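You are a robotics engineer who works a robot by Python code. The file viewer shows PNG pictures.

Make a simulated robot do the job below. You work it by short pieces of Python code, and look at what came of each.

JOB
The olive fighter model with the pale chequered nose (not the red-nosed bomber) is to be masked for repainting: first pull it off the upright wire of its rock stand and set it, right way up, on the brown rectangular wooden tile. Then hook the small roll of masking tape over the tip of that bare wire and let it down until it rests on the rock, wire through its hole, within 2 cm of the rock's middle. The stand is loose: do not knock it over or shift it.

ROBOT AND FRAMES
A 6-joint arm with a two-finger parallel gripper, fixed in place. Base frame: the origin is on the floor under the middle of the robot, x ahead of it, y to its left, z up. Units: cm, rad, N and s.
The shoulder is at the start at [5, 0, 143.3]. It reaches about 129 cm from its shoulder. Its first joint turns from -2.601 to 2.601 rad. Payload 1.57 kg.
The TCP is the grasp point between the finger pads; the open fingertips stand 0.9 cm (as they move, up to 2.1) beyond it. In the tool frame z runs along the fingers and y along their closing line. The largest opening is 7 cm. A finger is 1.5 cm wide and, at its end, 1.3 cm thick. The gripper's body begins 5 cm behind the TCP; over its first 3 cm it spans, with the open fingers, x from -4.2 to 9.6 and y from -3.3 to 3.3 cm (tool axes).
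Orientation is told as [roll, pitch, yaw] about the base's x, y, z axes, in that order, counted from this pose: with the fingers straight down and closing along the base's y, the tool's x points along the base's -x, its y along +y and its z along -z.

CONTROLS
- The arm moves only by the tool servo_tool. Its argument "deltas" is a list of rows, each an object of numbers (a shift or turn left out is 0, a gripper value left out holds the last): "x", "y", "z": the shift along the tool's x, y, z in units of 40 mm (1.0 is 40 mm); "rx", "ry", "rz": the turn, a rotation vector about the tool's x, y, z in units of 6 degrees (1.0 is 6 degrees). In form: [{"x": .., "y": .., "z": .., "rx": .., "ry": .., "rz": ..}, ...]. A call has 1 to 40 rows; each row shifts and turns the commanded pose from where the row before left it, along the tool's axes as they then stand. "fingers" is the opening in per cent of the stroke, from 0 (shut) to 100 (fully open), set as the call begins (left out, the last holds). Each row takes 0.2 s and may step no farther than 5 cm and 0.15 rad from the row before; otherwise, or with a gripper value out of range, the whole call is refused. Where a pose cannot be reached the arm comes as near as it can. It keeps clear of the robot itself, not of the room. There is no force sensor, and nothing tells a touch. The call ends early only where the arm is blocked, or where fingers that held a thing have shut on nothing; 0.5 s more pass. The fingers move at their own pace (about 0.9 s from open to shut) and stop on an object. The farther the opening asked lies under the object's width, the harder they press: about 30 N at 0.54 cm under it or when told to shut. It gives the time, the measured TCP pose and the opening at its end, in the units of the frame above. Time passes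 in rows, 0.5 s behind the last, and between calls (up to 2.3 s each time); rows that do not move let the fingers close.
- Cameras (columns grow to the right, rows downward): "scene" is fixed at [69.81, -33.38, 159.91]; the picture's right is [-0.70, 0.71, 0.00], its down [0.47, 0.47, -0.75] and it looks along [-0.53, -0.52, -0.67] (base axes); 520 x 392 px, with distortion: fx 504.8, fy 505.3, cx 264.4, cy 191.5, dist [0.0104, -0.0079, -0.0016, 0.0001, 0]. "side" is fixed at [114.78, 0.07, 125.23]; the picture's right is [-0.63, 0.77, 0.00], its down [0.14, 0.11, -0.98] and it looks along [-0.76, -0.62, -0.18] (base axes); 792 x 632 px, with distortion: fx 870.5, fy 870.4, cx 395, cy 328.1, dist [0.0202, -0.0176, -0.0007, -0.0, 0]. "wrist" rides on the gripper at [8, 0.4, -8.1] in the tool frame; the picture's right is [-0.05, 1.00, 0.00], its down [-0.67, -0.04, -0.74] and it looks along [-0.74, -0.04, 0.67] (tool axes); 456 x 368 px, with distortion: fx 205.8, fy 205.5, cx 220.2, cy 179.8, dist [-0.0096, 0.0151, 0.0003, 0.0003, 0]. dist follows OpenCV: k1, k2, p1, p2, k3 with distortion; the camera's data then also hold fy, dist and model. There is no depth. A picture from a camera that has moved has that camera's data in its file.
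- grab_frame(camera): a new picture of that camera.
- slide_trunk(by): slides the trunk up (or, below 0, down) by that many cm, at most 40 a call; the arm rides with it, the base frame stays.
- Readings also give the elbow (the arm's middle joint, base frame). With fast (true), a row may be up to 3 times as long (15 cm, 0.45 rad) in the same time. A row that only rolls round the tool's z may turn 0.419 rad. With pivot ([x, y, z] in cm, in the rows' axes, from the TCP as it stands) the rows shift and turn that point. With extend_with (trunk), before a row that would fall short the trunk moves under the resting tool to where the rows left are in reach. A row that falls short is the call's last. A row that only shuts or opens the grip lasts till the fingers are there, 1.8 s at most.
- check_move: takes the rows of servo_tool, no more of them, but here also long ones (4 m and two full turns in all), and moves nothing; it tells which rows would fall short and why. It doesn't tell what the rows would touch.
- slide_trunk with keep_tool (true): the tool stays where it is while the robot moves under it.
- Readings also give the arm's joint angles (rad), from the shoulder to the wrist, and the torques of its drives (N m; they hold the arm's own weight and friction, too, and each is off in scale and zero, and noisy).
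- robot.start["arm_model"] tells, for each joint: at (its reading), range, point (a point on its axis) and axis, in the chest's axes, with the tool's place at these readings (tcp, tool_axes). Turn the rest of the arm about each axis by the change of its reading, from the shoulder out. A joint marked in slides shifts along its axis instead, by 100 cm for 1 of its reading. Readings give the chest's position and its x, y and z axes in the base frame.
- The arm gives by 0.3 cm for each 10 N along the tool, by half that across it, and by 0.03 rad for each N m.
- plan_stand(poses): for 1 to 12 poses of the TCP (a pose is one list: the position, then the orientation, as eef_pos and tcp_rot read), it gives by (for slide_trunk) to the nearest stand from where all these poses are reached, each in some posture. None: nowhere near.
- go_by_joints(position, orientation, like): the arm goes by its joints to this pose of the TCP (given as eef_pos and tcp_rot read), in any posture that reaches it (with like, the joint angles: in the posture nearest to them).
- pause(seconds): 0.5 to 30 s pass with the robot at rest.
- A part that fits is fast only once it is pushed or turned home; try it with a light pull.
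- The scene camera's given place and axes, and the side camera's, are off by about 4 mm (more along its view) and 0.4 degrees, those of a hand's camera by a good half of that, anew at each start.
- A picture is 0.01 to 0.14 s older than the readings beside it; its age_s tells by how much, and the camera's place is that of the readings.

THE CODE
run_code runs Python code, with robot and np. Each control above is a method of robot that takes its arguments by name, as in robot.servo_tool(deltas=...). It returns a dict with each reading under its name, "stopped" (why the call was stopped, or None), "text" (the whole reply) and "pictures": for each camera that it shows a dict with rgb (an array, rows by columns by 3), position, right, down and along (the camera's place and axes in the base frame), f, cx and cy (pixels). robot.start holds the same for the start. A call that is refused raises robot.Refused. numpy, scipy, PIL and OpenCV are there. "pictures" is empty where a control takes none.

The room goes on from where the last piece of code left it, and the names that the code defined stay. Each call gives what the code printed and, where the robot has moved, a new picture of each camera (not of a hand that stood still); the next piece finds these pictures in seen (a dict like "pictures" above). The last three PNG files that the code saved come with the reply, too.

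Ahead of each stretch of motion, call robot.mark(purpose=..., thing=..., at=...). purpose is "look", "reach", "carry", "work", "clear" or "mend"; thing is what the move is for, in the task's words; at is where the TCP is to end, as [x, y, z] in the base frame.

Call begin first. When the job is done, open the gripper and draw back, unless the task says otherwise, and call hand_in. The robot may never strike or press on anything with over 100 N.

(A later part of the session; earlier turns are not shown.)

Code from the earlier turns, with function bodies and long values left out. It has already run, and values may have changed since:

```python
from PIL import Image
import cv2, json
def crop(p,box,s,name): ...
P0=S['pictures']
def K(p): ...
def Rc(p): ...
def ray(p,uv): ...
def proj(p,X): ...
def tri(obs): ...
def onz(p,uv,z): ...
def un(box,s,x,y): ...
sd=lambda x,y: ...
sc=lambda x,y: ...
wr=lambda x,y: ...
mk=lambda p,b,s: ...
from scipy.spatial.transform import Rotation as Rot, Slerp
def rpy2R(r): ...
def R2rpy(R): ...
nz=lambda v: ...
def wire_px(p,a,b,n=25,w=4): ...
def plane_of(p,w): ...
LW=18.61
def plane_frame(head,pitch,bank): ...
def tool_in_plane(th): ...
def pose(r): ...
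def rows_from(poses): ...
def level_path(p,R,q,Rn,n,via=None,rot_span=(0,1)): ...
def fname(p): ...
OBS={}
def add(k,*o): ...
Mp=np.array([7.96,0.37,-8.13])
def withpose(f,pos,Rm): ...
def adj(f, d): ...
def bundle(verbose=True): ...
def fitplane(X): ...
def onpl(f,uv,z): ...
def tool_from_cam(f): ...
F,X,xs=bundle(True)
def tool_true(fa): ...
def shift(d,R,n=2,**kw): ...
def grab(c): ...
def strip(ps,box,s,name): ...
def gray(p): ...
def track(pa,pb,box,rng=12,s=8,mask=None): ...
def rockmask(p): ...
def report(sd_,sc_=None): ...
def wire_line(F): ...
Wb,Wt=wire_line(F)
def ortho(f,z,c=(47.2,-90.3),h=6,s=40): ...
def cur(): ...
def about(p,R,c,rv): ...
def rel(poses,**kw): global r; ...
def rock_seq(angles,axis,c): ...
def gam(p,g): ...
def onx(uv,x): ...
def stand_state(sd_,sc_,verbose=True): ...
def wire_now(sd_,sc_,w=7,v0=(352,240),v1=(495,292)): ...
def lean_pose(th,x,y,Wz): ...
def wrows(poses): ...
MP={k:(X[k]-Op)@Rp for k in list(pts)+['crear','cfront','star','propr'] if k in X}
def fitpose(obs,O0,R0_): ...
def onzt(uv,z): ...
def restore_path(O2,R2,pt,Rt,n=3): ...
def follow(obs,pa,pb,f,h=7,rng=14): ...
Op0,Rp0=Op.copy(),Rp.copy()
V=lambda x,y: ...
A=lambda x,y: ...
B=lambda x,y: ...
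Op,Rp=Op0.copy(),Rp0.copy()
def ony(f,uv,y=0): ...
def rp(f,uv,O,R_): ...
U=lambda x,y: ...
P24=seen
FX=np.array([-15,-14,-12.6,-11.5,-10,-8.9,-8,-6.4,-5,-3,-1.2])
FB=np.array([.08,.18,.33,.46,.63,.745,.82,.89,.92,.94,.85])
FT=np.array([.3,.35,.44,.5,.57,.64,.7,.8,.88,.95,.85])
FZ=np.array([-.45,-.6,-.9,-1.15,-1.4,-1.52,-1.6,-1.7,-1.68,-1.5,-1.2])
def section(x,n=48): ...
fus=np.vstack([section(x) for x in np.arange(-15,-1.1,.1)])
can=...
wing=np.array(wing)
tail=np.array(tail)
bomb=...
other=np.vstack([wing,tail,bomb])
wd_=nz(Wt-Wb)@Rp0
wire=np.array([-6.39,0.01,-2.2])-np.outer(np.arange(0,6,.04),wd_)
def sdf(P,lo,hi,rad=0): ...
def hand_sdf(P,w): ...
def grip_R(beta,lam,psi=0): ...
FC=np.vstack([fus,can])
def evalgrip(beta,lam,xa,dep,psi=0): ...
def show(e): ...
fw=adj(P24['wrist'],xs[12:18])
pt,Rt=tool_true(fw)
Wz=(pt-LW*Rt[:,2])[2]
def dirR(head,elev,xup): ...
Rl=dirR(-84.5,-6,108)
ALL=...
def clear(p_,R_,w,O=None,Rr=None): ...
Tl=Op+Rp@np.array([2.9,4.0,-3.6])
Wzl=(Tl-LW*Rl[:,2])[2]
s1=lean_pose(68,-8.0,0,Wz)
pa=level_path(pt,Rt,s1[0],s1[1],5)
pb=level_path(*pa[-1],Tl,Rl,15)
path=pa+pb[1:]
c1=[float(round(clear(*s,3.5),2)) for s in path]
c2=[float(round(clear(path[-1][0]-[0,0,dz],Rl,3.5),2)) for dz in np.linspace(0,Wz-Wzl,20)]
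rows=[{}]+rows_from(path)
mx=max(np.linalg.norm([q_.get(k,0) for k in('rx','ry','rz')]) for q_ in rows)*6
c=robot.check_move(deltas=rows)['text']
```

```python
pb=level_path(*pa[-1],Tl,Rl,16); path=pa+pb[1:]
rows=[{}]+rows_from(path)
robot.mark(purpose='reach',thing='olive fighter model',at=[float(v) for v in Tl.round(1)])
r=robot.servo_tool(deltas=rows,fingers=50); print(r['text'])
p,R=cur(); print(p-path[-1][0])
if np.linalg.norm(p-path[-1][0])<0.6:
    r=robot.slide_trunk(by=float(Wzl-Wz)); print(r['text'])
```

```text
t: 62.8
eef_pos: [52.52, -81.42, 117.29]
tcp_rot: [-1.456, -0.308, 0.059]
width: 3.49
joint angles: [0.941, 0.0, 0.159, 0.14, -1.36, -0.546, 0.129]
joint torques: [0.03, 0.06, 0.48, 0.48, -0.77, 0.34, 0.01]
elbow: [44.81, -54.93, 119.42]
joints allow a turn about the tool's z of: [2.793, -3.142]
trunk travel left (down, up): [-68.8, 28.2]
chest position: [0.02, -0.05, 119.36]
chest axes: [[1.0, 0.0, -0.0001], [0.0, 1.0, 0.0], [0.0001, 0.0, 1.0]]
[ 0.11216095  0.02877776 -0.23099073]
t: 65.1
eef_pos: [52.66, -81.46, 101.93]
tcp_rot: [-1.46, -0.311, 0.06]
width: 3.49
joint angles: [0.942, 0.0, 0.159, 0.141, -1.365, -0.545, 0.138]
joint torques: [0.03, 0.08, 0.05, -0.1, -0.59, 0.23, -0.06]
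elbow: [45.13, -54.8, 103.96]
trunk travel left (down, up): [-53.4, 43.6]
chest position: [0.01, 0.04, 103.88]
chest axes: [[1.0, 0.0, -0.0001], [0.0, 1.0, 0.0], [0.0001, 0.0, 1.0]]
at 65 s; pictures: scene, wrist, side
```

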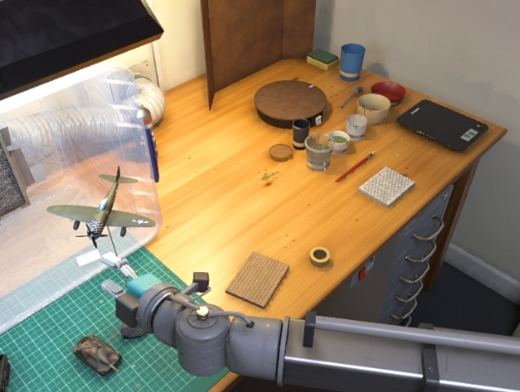

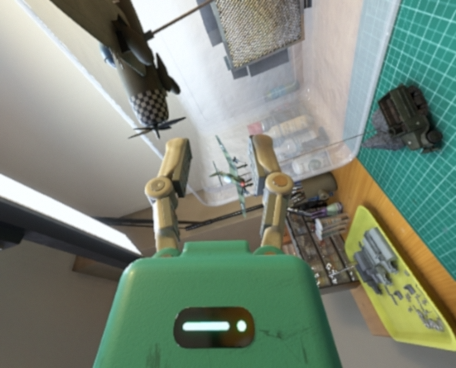

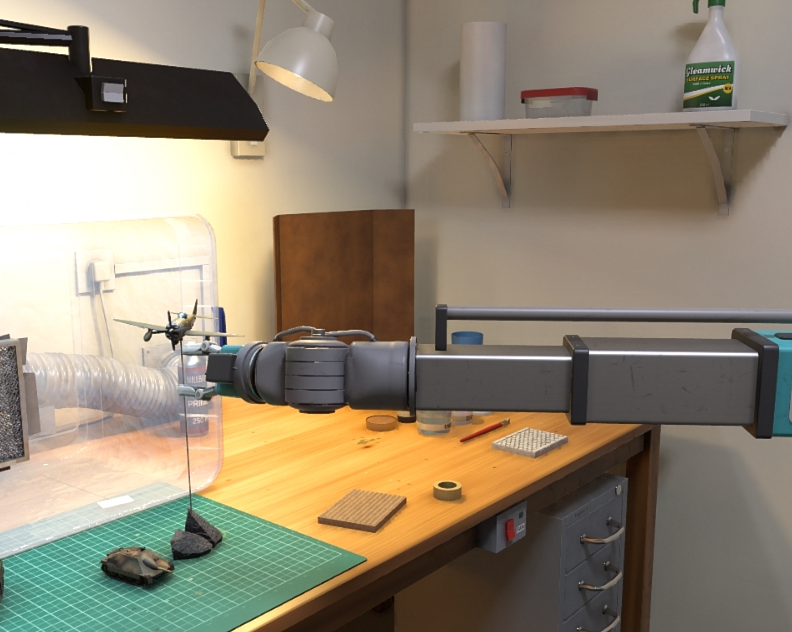

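```python
P25=seen; r25=r
o0s=[(k,F['scene'],OBS[k]['scene']) for k in ('rtip','ltip','rwheel','lwheel','propbot','rstab','lstab','fin','star','propr')]
o0=[(k,F['side'],OBS[k]['side']) for k in ('rtip','ltip','rwheel','lwheel','spinner','fin','proptop')]
fw=adj(P25['wrist'],xs[12:18])
Oa,Ra=fitpose(o0+o0s,Op0,Rp0)
Ob,Rb=fitpose(follow(o0,P0['side'],P25['side'],F['side'],h=5,rng=6)+follow(o0s,P0['scene'],P25['scene'],F['scene'],h=5,rng=6),Op0,Rp0)
Rp=Rb@Ra.T@Rp0; Op=Op0+Ob-Oa; print(Op-Op0,np.degrees(Rot.from_matrix(Rp@Rp0.T).as_rotvec()))
def rect(f,O,Rr,xr=(-9,1),zr=(-4.5,2.5),y=0,s=120,g=0.55):
    xx,zz=np.meshgrid(np.arange(xr[0],xr[1],1/s),np.arange(zr[1],zr[0],-1/s))
    uv=proj(f,O+np.c_[xx.ravel(),np.full(xx.size,y),zz.ravel()]@Rr.T).astype(np.float32).reshape(*xx.shape,2)
    im=cv2.remap(gam(f,g)['rgb'],uv[...,0],uv[...,1],cv2.INTER_CUBIC)
    for x in range(int(np.ceil(xr[0])),int(xr[1])+1):
        for z in range(int(np.ceil(zr[0])),int(zr[1])+1):
            c_=(int((x-xr[0])*s),int((zr[1]-z)*s)); cv2.drawMarker(im,c_,(255,0,0),0,8); cv2.putText(im,f'{x},{z}',(c_[0]+3,c_[1]-3),0,.35,(255,0,0))
    return im
Image.fromarray(rect(fw,Op,Rp)).save('a.png'); print((fw['position']-Op)@Rp)
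crop(gam(P25['wrist'],.55),(80,0,220,145),8,'b.png')
```

```text
rms 0.27
rms 0.38
[ 0.09820415 -0.04469632  0.03816239] [0.14899115 0.11437026 0.1276124 ]
[ 1.67767773 15.10948299 -4.33195915]
at 65 s; pictures: a.png, b.png
```

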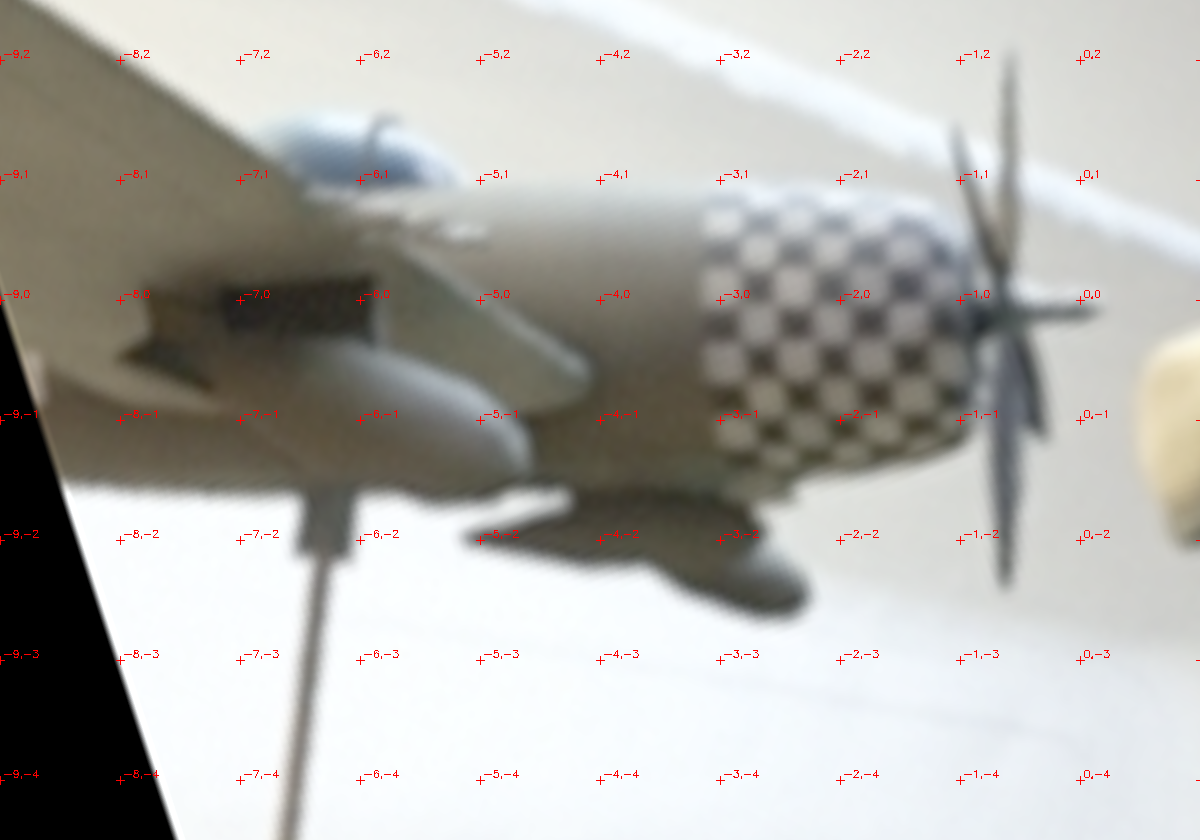

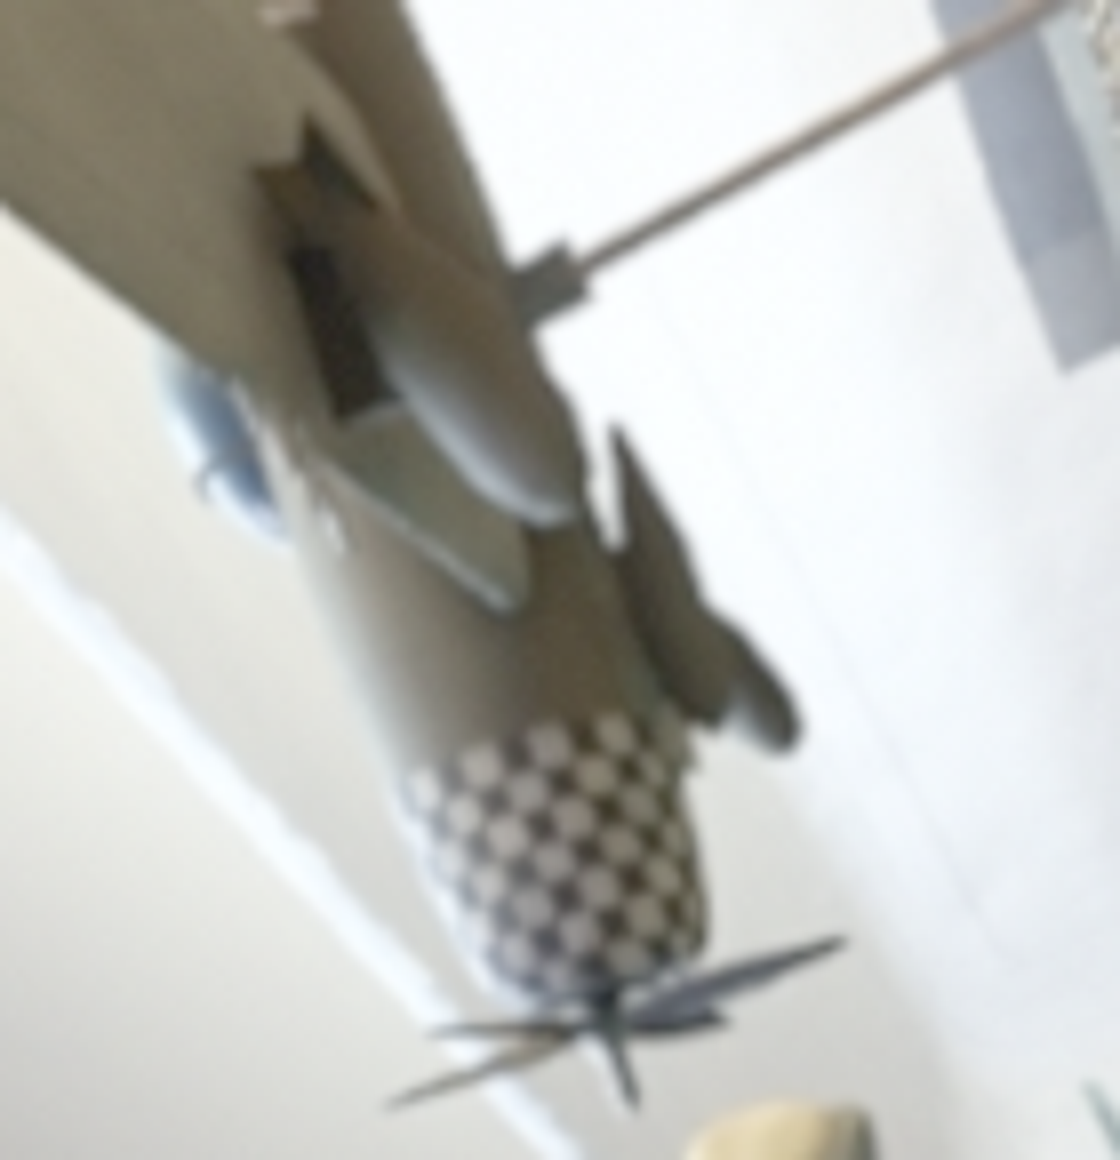

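```python
print('bomber',tri([(F['w0'],(87,250)),(F['w1'],(57,318)),(F['w3'],(8,308))]))
def head_R(roll=0,pitch=0,yaw=0):
    # fingers toward the tail, camera up; roll>0 swings the pads' lower edges to the plane's right; pitch>0 lifts the tips
    B=np.array([[0,0,1.],[0,1,0],[-1,0,0]]).T
    return Rot.from_euler('xyz',np.radians([-roll,pitch,yaw])).as_matrix()@B
print(head_R(5)@[-1,0,0],head_R(0,5)[:,2],np.linalg.det(head_R()))
pt,Rt=tool_true(fw); p,R=cur(); Wz=(p-LW*R[:,2])[2]; print(Wz)
Rh=Rp@head_R(4,1.0); Tq=Op+Rp@np.array([3.4,0,-2.5]); print(Tq,Tq-LW*Rh[:,2])
W0=p-LW*R[:,2]; W1=Tq-LW*Rh[:,2]
sl=Slerp([0,1],Rot.from_matrix([R,Rh])); path=[]
for t in np.linspace(0,1,20):
    s=0.6*t+0.4*(3*t*t-2*t**3)
    ang=lambda z_:(np.degrees(np.arctan2(z_[1],z_[0])),np.degrees(np.arcsin(z_[2])))
    def par(Rm):
        h_,e_=ang(Rm[:,2]); B=dirR(h_,e_,0); return np.array([h_,e_,np.degrees(np.arctan2(Rm[:,0]@B[:,1],Rm[:,0]@B[:,0]))])
    Ri=dirR(*(par(R)*(1-s)+par(Rh)*s)); q=p*(1-s)+Tq*s+Rp[:,0]*0.8*np.sin(np.pi*s); q[2]=Wz+LW*Ri[2,2]; path.append((q,Ri))
print(par(R),par(Rh),(path[-1][0]-Op)@Rp)
c1=[float(round(clear(*s,3.0),2)) for s in path]; print(c1)
rows=rows_from(path); mx=max(np.linalg.norm([q_.get(k,0) for k in('rx','ry','rz')]) for q_ in rows)*6; print(mx)
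c=robot.check_move(deltas=rows)['text']; print(c)
if 'every row' in c and min(c1)>1 and mx<8.55:
    robot.mark(purpose='reach',thing='olive fighter model',at=[float(v) for v in (Op+Rp@[-5,0,-2.4]).round(1)])
    r=robot.servo_tool(deltas=rows,fingers=36); print(r['text'])
```

```text
bomber (array([ 75.84375905, -99.51323271, 107.0938991 ]), [array([ 0.1, -0.4]), array([-0.3, -0.4]), array([-2. ,  2.5])])
[ 0.         -0.08715574 -0.9961947 ] [-0.9961947   0.          0.08715574] 1.0
103.92168934456696
[ 55.38441058 -84.16067292 103.74600324] [ 69.52425214 -72.06917271 104.18486931]
[-84.54445817  -6.10596709 108.01003133] [-139.46502666   -1.35128989   11.12329176] [ 3.38923816  0.03262652 -2.76092793]
[2.51, 2.53, 2.56, 2.62, 2.69, 2.71, 2.69, 2.7, 2.73, 2.78, 2.83, 2.89, 2.88, 2.86, 2.8, 2.68, 2.59, 2.5, 2.43, 2.37]
6.837446927354026
every row is in reach
t: 69.1
eef_pos: [55.39, -84.15, 103.43]
tcp_rot: [-1.46, 1.372, -0.754]
width: 2.5
joint angles: [0.841, 0.0, 0.251, 0.234, -1.55, -1.592, -1.372]
joint torques: [0.18, 0.07, -0.44, 0.03, -1.24, -0.07, -0.02]
elbow: [62.96, -64.62, 103.83]
joints allow a turn about the tool's z of: [4.363, -1.571]
trunk travel left (down, up): [-53.4, 43.6]
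chest position: [0.0, 0.03, 103.83]
chest axes: [[1.0, 0.0, 0.0], [0.0, 1.0, 0.0001], [0.0, -0.0001, 1.0]]
at 69 s; pictures: scene, wrist, side
```

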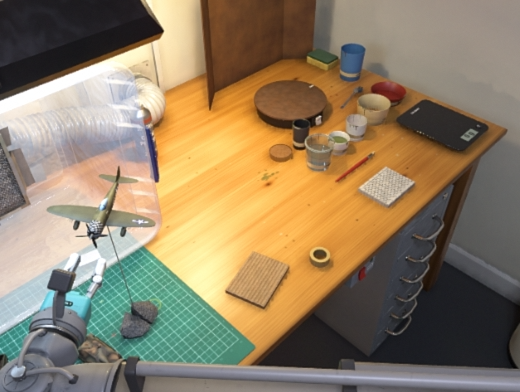

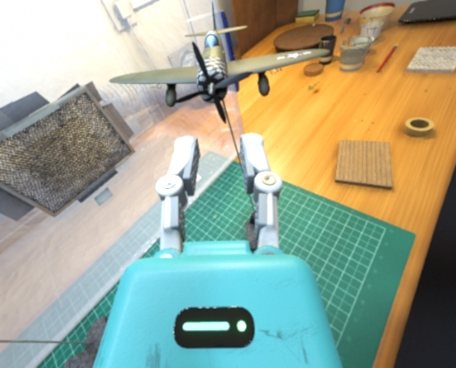

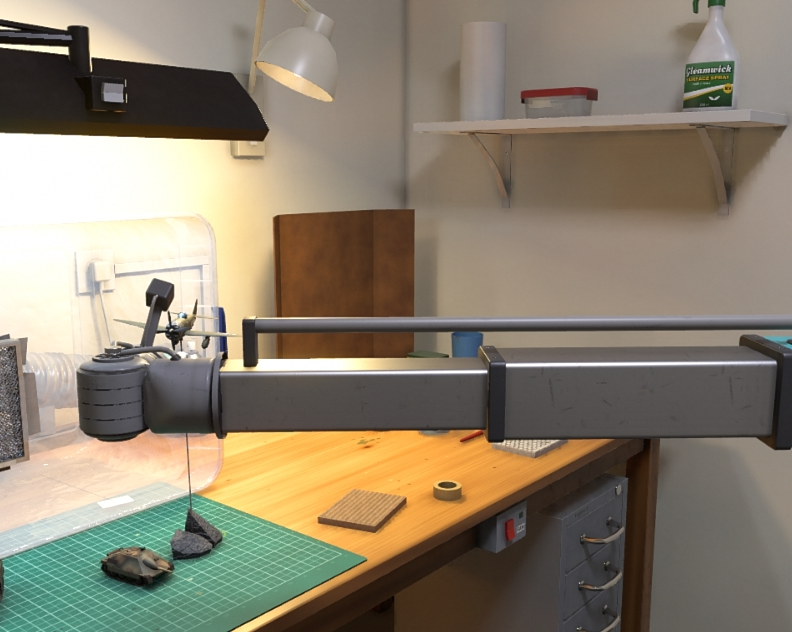

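```python
P26=seen
p,R=cur(); print((p-Op)@Rp,np.degrees(Rot.from_matrix(R.T@Rh).as_rotvec()))
path=level_path(p,R,Op+Rp@np.array([-1.6,0,-2.55]),Rh,4); print([float(round(clear(*s,2.5),2)) for s in path])
rel(path); print(r['text'])
w=grab('wrist'); crop(w,(60,0,380,260),4,'a.png'); crop(grab('scene'),(35,160,175,300),8,'b.png')
```

```text
[ 3.3058356   0.06004054 -2.809421  ] [-0.04039827 -0.09928971 -0.23645056]
[2.18, 1.31, 0.59, 0.58, 0.57]
t: 70.7
eef_pos: [51.62, -87.27, 103.52]
tcp_rot: [-1.464, 1.38, -0.757]
width: 2.5
joint angles: [0.89, 0.0, 0.251, 0.234, -1.55, -1.543, -1.382]
joint torques: [-0.23, 0.09, -0.08, -0.04, -1.32, 0.01, -0.01]
elbow: [59.32, -67.6, 103.85]
joints allow a turn about the tool's z of: [4.363, -1.571]
trunk travel left (down, up): [-53.4, 43.6]
chest position: [0.01, 0.03, 103.83]
chest axes: [[1.0, 0.0, -0.0001], [0.0, 1.0, 0.0001], [0.0001, -0.0001, 1.0]]
at 71 s; pictures: scene, wrist, side, a.png, b.png
```

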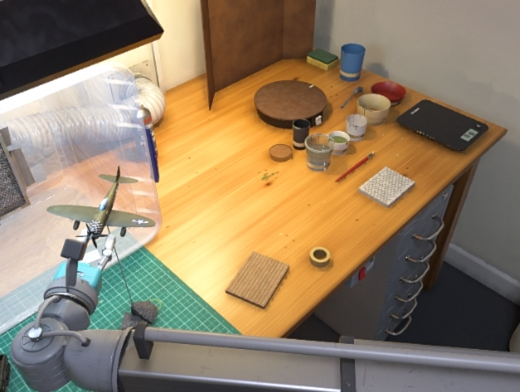

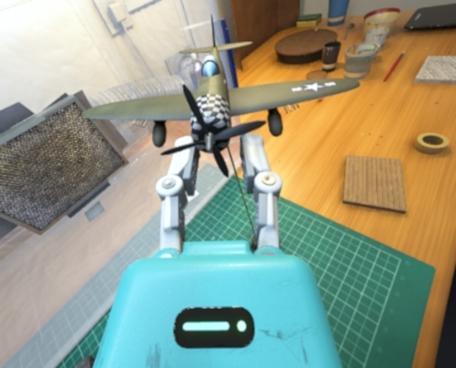

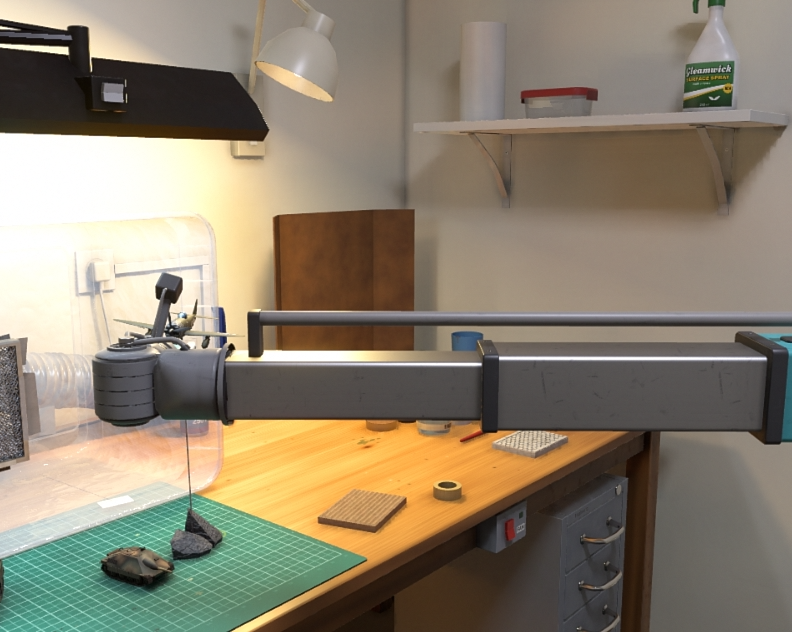

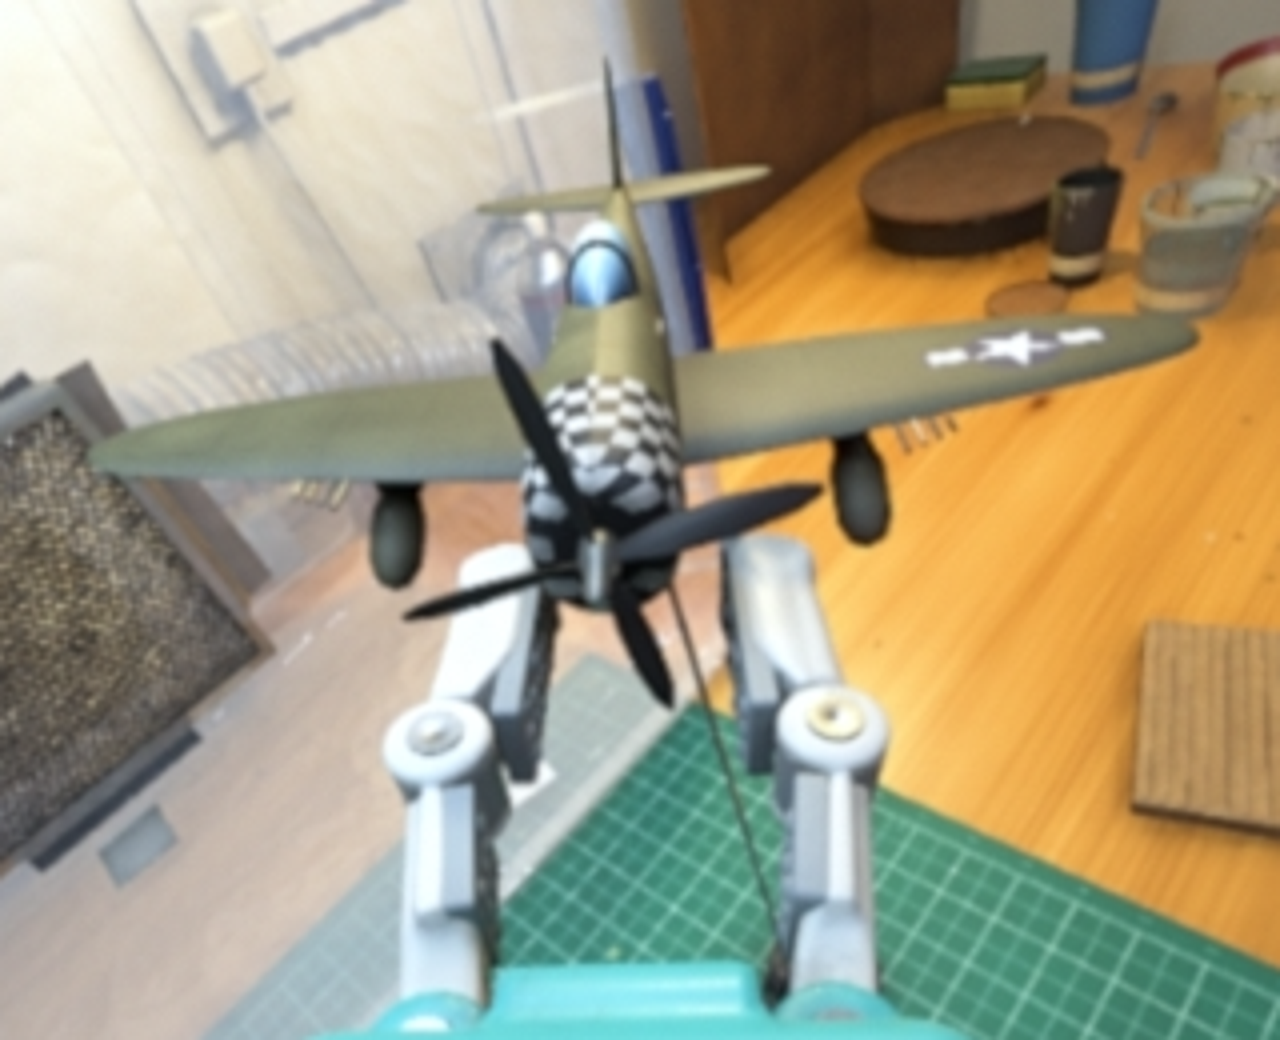

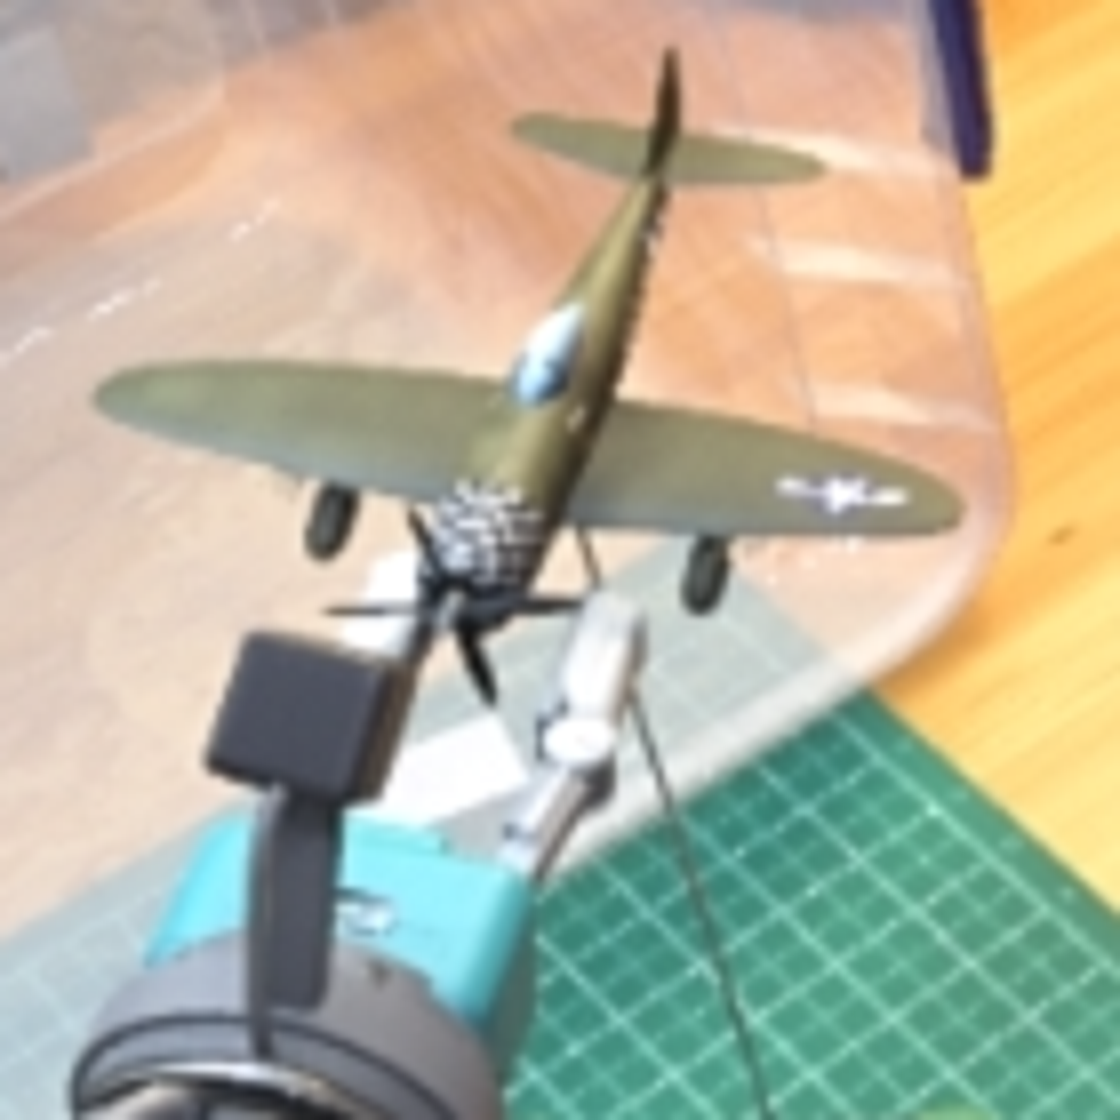

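```python
P27=seen
fw=adj(w,xs[12:18]); U=lambda x,y:un((60,0),4,x,y)
MP['propl']=np.array([-.68,2.42,.62]); MP['propr']=np.array([-.68,-2.42,-.64]); MP['proptop']=np.array([-.68,-.63,2.40]); MP['propbot']=np.array([-.68,.63,-2.44])
ow4=[('rtip',fw,U(88,457)),('ltip',fw,U(1201,336)),('rstab',fw,U(476,209)),('lstab',fw,U(772,171)),('star',fw,U(1017,347)),('proptop',fw,U(495,339)),('propbot',fw,U(670,707)),('propr',fw,U(403,616)),('propl',fw,U(823,489)),('spinner',fw,U(595,596)),('fin',fw,U(606,56))]
O2,R2=fitpose(ow4,Op,Rp); print(O2-Op,np.degrees(Rot.from_matrix(R2@Rp.T).as_rotvec()))
for k,f,uv in ow4: print(k,(proj(f,O2+R2@MP[k])[0]-uv).round(1),(proj(f,Op+Rp@MP[k])[0]-uv).round(1))
pt,Rt=tool_true(fw); print((pt-O2)@R2,(pt-Op)@Rp,np.degrees(Rot.from_matrix(R2.T@Rt@head_R().T).as_euler('xyz')))
```

```text
rms 0.81
[ 0.04971993 -0.04354732 -0.09153534] [-0.35197734 -0.18287984 -0.13281039]
rtip [ 0.1 -0.7] [ 0.4 -1.2]
ltip [-1.  -0.5] [ 0.7 -3.5]
rstab [-0.1 -0.6] [ 0.  -1.3]
lstab [ 0.3 -0.2] [ 0.6 -1.5]
star [-0.4  0.8] [ 0.8 -1.7]
proptop [-2.   0.3] [-1.7 -2.6]
propbot [ 1.3 -0.1] [ 2.4 -1.6]
propr [-0.3  1.2] [ 0.3 -0.3]
propl [ 1.1 -1.1] [ 2.4 -3.9]
spinner [0.3 0.1] [ 1.2 -2. ]
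fin [1.1 0.6] [ 1.1 -0.6]
[-1.56036444  0.15906256 -2.38966491] [-1.55884564  0.09207671 -2.48710758] [-3.37269239  0.97552129  0.10957796]
at 71 s; pictures: none, as the robot has not moved
```

```python
Op,Rp=(O2*2+Op)/3,Rot.from_matrix([R2,R2,Rp]).mean().as_matrix()
Rh=Rp@head_R(3.8,0.75)
path=level_path(pt,Rt,Op+Rp@np.array([-5.07,-0.03,-2.4]),Rh,3); print((path[-1][0]-Op)@Rp,[float(round(clear(*s,2.5),2)) for s in path])
rel(path); print(r['text'])
w=grab('wrist'); crop(w,(30,0,410,270),3,'a.png'); crop(grab('scene'),(35,160,175,300),8,'b.png')
```

```text
[-5.06962275 -0.03121612 -2.39061715] [0.56, 0.43, 0.38, 0.29]
t: 71.7
eef_pos: [49.12, -89.8, 103.36]
tcp_rot: [-1.455, 1.371, -0.751]
width: 2.5
joint angles: [0.927, 0.0, 0.253, 0.237, -1.548, -1.506, -1.374]
joint torques: [-0.07, 0.06, -0.35, -0.09, -1.25, 0.08, -0.02]
elbow: [57.09, -69.44, 103.98]
joints allow a turn about the tool's z of: [4.363, -1.571]
trunk travel left (down, up): [-53.4, 43.6]
chest position: [0.0, 0.03, 103.83]
chest axes: [[1.0, 0.0, 0.0], [0.0, 1.0, 0.0001], [0.0, -0.0001, 1.0]]
at 72 s; pictures: scene, wrist, side, a.png, b.png
```

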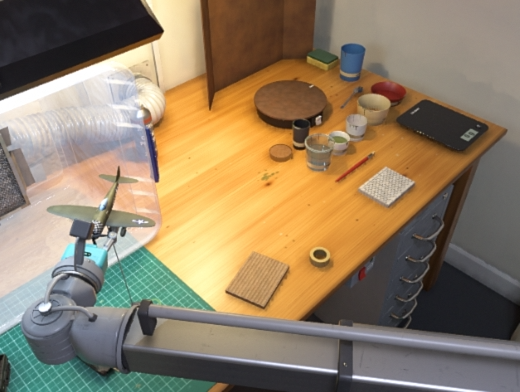

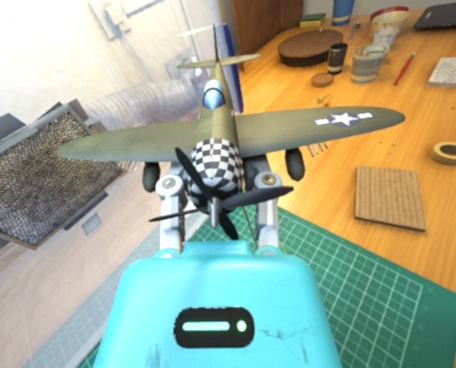

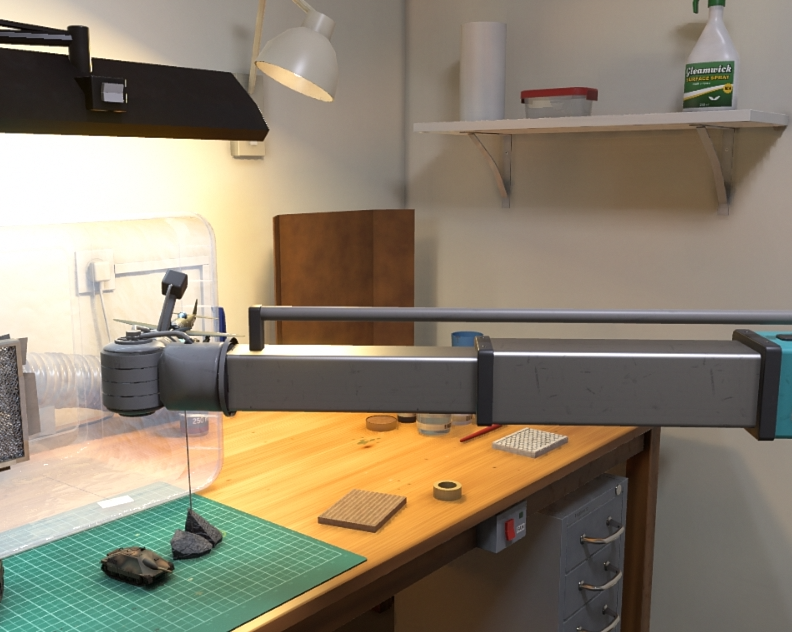

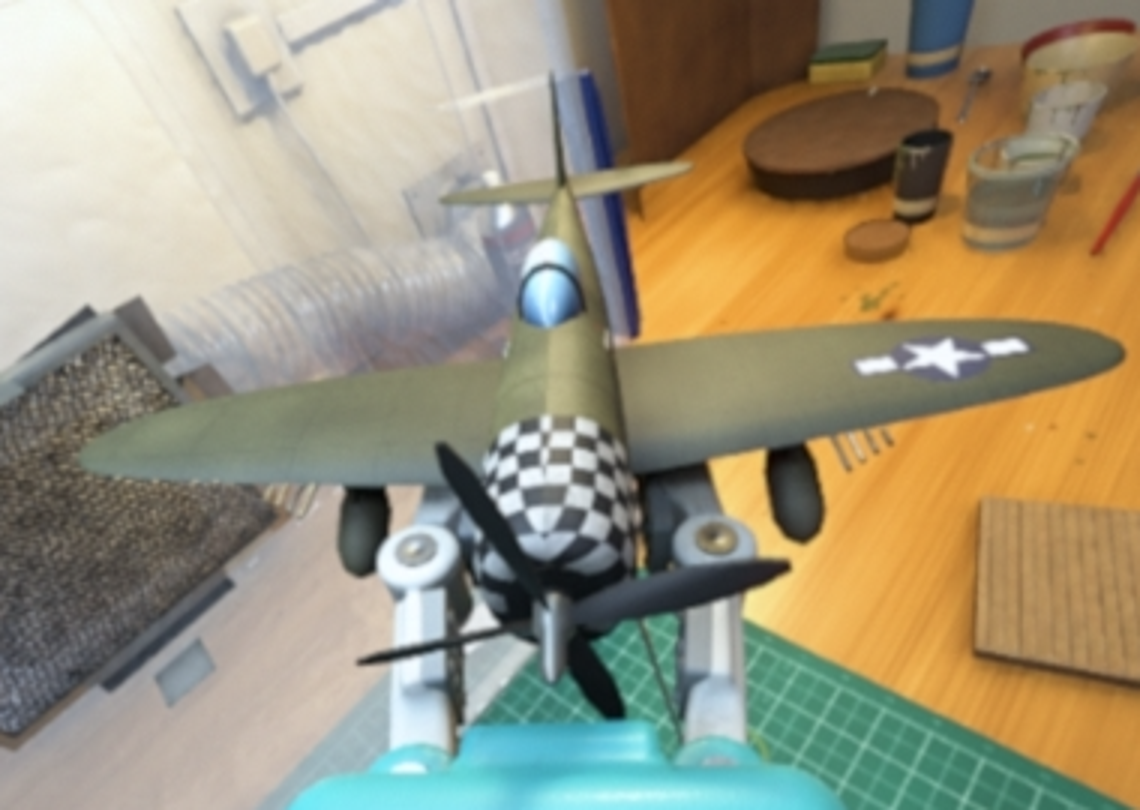

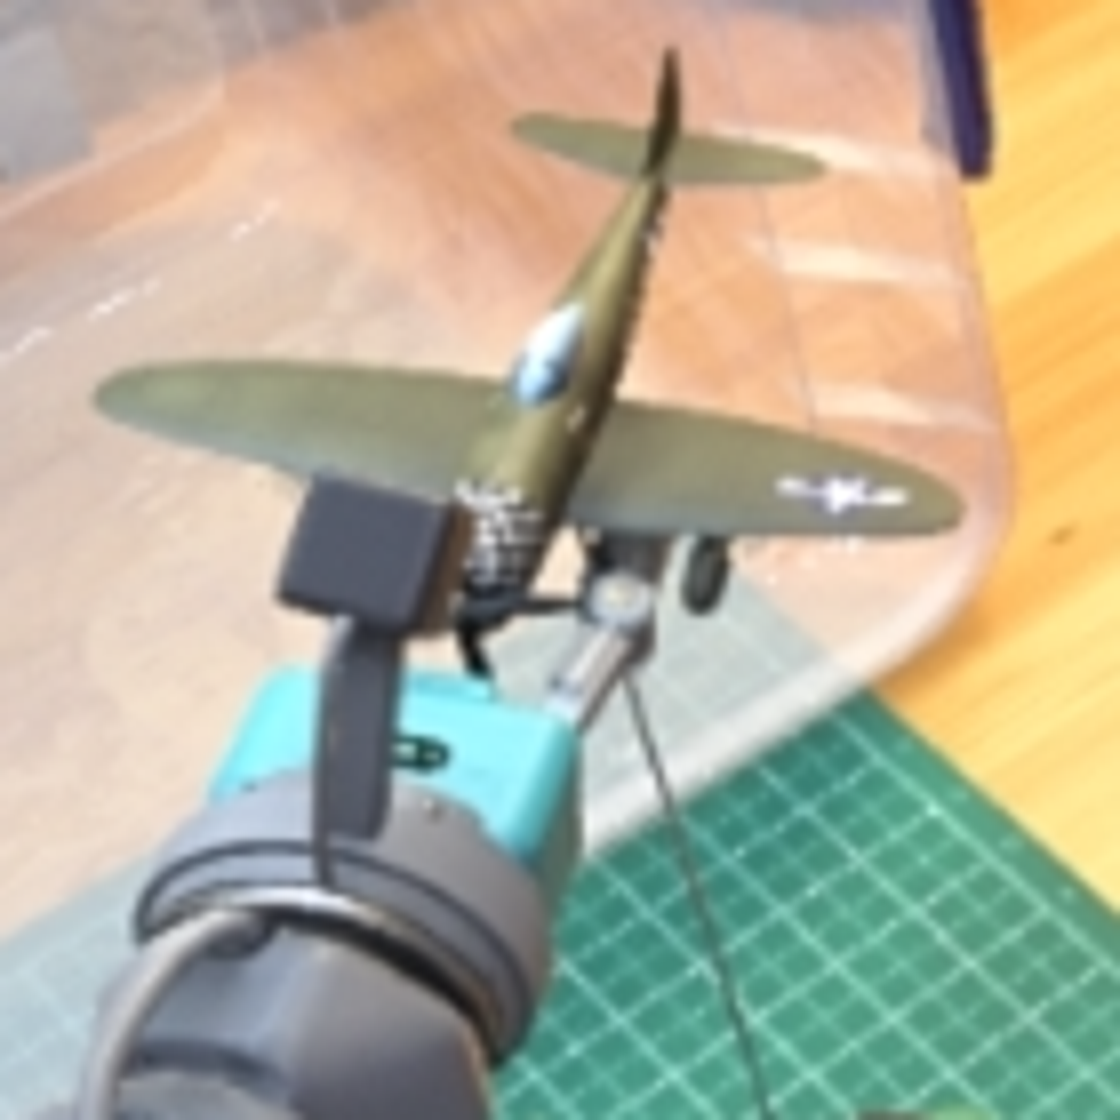

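```python
P28=seen; w28=w
fw=adj(w,xs[12:18]); U=lambda x,y:un((30,0),3,x,y)
MP['proptop']=np.array([-.68,-.57,2.40]); MP['propl']=np.array([-.68,2.42,.57]); MP['propr']=np.array([-.68,-2.42,-.57])
ow5=[('rtip',fw,U(78,460)),('ltip',fw,U(1127,351)),('rstab',fw,U(439,201)),('lstab',fw,U(693,166)),('star',fw,U(944,358)),('proptop',fw,U(440,443)),('propr',fw,U(357,662)),('propl',fw,U(792,567)),('spinner',fw,U(553,676)),('fin',fw,U(552,72))]
O2,R2=fitpose(ow5,Op,Rp); print(O2-Op,np.degrees(Rot.from_matrix(R2@Rp.T).as_rotvec()))
pt,Rt=tool_true(fw); print((pt-O2)@R2,(pt-Op)@Rp,np.degrees(Rot.from_matrix(R2.T@Rt@head_R().T).as_euler('xyz')))
for n,v in (('tank',[-3.5,0,-1.9]),('collar',[-6.4,0,-2.05]),('wire',[-6.47,.14,-3.13])): print(n,((O2+R2@v-pt)@Rt).round(2))
```

```text
rms 1.15
[-0.07637138  0.1109731  -0.02369124] [ 0.18206401 -0.15589415  0.06945196]
[-5.14353944 -0.15819801 -2.36527507] [-5.12010177 -0.02389886 -2.39404942] [-3.95915359  1.14522529 -0.0729637 ]
tank [ 0.51  0.13 -1.63]
collar [0.3  0.14 1.26]
wire [-0.77  0.35  1.31]
at 72 s; pictures: none, as the robot has not moved
```

```python
r=robot.servo_tool(deltas=[{'y':0.09/4,'z':-0.08/4},{},{}],fingers=0); print(r['text'])
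r=robot.pause(seconds=1); print(r['joint torques'],r['width'])
w=grab('wrist'); a,b=grab('side'),grab('scene')
strip([w28,w],(140,100,300,260),4,'a.png'); strip([P28['side'],a],(165,490,230,570),6,'b.png')
def rel_pose(wn,ref=None,verbose=True):
    f=adj(wn,xs[12:18]); ob=follow([o for o in ow5 if o[0] not in('fin',)],w28,wn,f,h=6,rng=16)
    O_,R_=fitpose(ob,Op,Rp); p_,Rt_=tool_true(f)
    print('tcp in plane',((p_-O_)@R_).round(2),'rpy',np.degrees(Rot.from_matrix(R_.T@Rt_@head_R().T).as_euler('xyz')).round(2),'plane moved',(O_-Op).round(2),np.degrees(Rot.from_matrix(Rp.T@R_).as_rotvec()).round(2))
    return O_,R_,p_,Rt_
_=rel_pose(w28); _=rel_pose(w)
```

```text
t: 72.3
eef_pos: [49.06, -89.59, 103.35]
tcp_rot: [-1.453, 1.375, -0.744]
width: 0.64
joint angles: [0.927, 0.0, 0.253, 0.236, -1.548, -1.508, -1.377]
joint torques: [0.07, 0.03, 0.53, 0.75, -1.26, 0.03, 0.15]
elbow: [57.16, -69.37, 103.85]
joints allow a turn about the tool's z of: [4.363, -1.571]
trunk travel left (down, up): [-53.4, 43.6]
chest position: [0.01, 0.04, 103.83]
chest axes: [[1.0, 0.0, -0.0001], [0.0, 1.0, 0.0], [0.0001, 0.0, 1.0]]
[0.01, 0.04, 0.94, 0.94, -1.15, 0.24, 0.32] 0.64
rms 1.17
tcp in plane [-5.15 -0.16 -2.36] rpy [-3.95  1.25 -0.02] plane moved [-0.08  0.11 -0.02] [ 0.03 -0.34 -0.01]
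rms 1.04
tcp in plane [-5.02 -0.02 -2.33] rpy [-3.06  1.38 -0.89] plane moved [-0.13 -0.01 -0.08] [-0.26 -0.43  0.74]
at 73 s; pictures: scene, wrist, side, a.png, b.png
```

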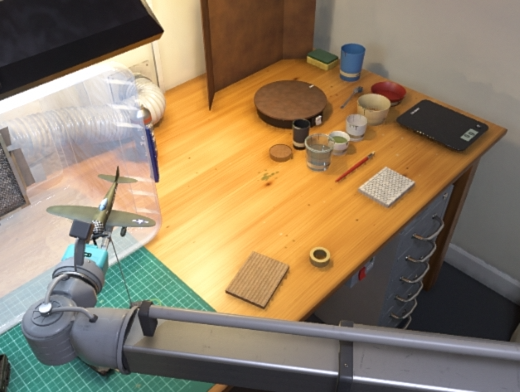

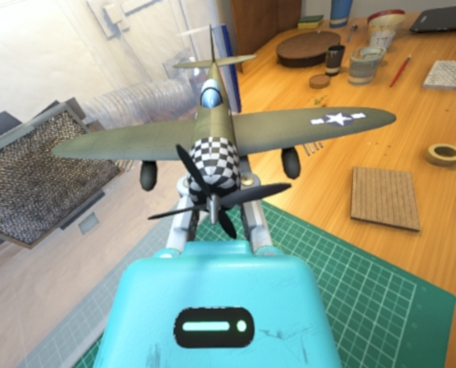

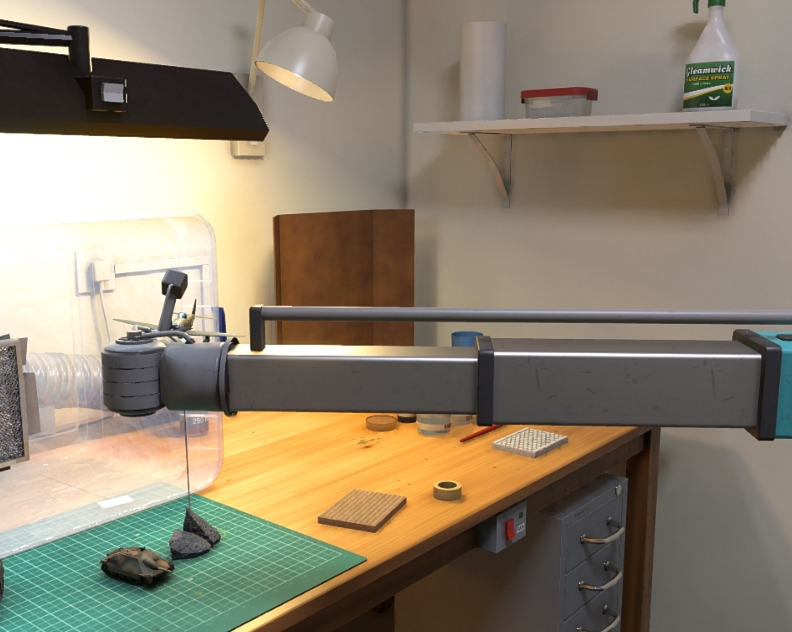

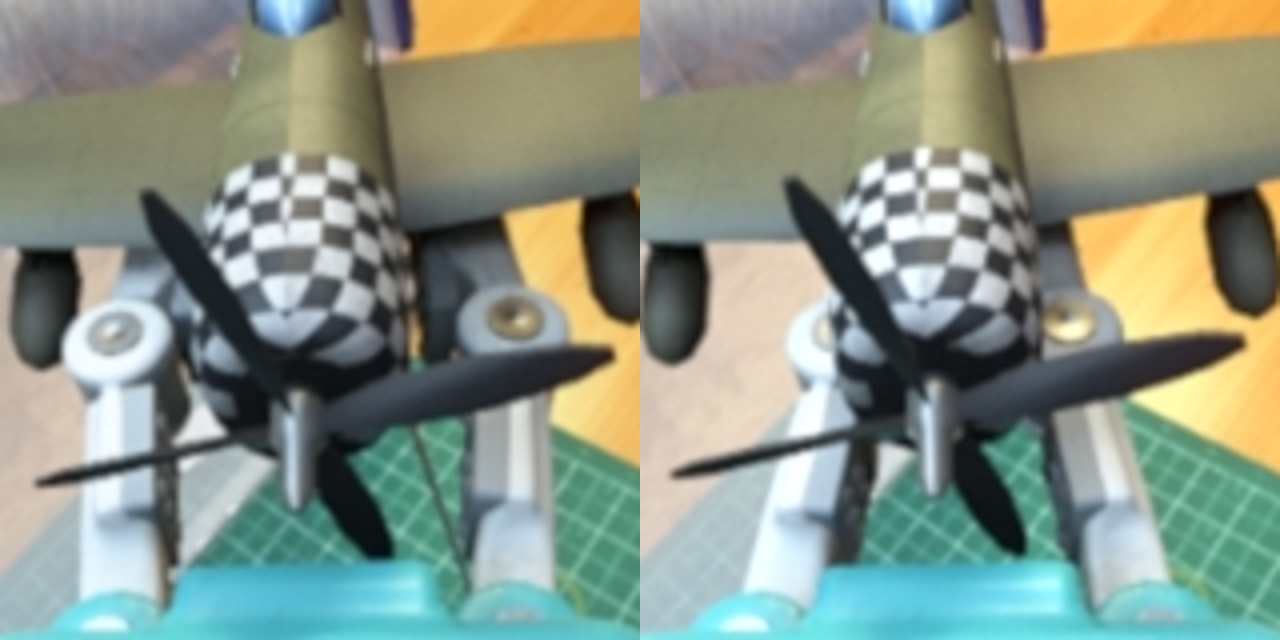

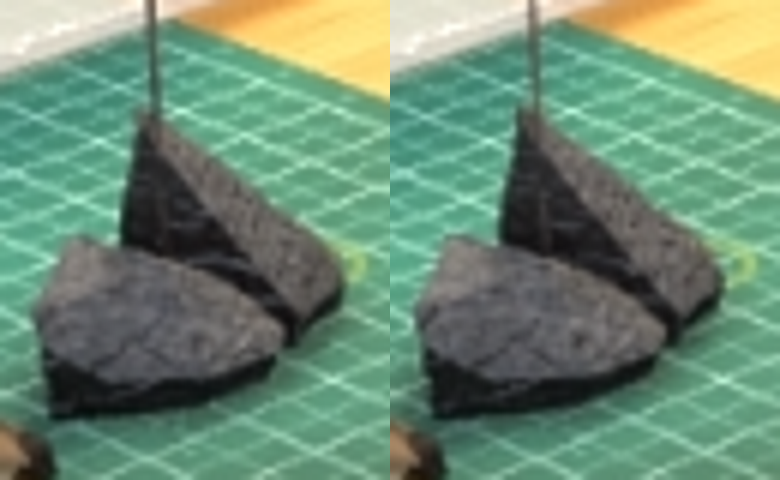

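```python
P29=seen
robot.mark(purpose='work',thing='olive fighter model, off the upright wire',at=[49.1,-89.6,103.4])
def tq(tag): print(tag,r['t'],r['eef_pos'],r['width'],r['joint torques'],r['joint angles'][4:],r['stopped'])
for i in range(3):
    r=robot.servo_tool(deltas=[{'ry':-0.35/6,'rz':0.4/6}],pivot=[0,0,-LW]); tq('tip ')
    if r['joint torques'][4]>1.6 or abs(r['joint torques'][6])<0.05: break
    r=robot.slide_trunk(by=0.05 if i==0 else 0.105); tq('lift')
w=grab('wrist'); a,b=grab('side'),grab('scene'); _=rel_pose(w)
strip([P29['wrist'],w],(140,100,300,260),4,'a.png'); strip([P29['side'],a],(165,400,230,570),5,'b.png')
```

```text
tip  73.8 [48.97, -89.63, 103.4] 0.64 [-0.22, 0.13, 1.12, 0.91, -0.5, 0.2, 0.41] [-1.546, -1.51, -1.382] None
lift 74.4 [49.06, -89.56, 103.41] 0.58 [0.05, 0.03, 0.01, 0.13, -0.34, 0.1, 0.2] [-1.545, -1.51, -1.375] None
tip  74.6 [49.05, -89.54, 103.41] 0.58 [-0.36, 0.07, -0.22, -0.14, -0.09, 0.03, 0.24] [-1.545, -1.51, -1.374] None
lift 75.4 [49.05, -89.61, 103.46] 0.58 [-0.79, 0.09, 0.34, 0.3, -0.66, 0.11, 0.23] [-1.536, -1.51, -1.372] None
tip  75.8 [49.07, -89.64, 103.46] 0.58 [-0.27, 0.05, 0.55, 0.13, 0.07, 0.17, 0.29] [-1.534, -1.51, -1.363] None
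lift 76.3 [49.05, -89.6, 103.46] 0.58 [-0.23, 0.08, -0.01, -0.01, 0.05, 0.06, 0.26] [-1.534, -1.51, -1.363] None
rms 3.14
tcp in plane [-4.97  0.01 -2.25] rpy [ 2.23  0.38 -0.5 ] plane moved [-0.28  0.27 -0.14] [-7.   -0.2   0.39]
at 76 s; pictures: scene, wrist, side, a.png, b.png
```

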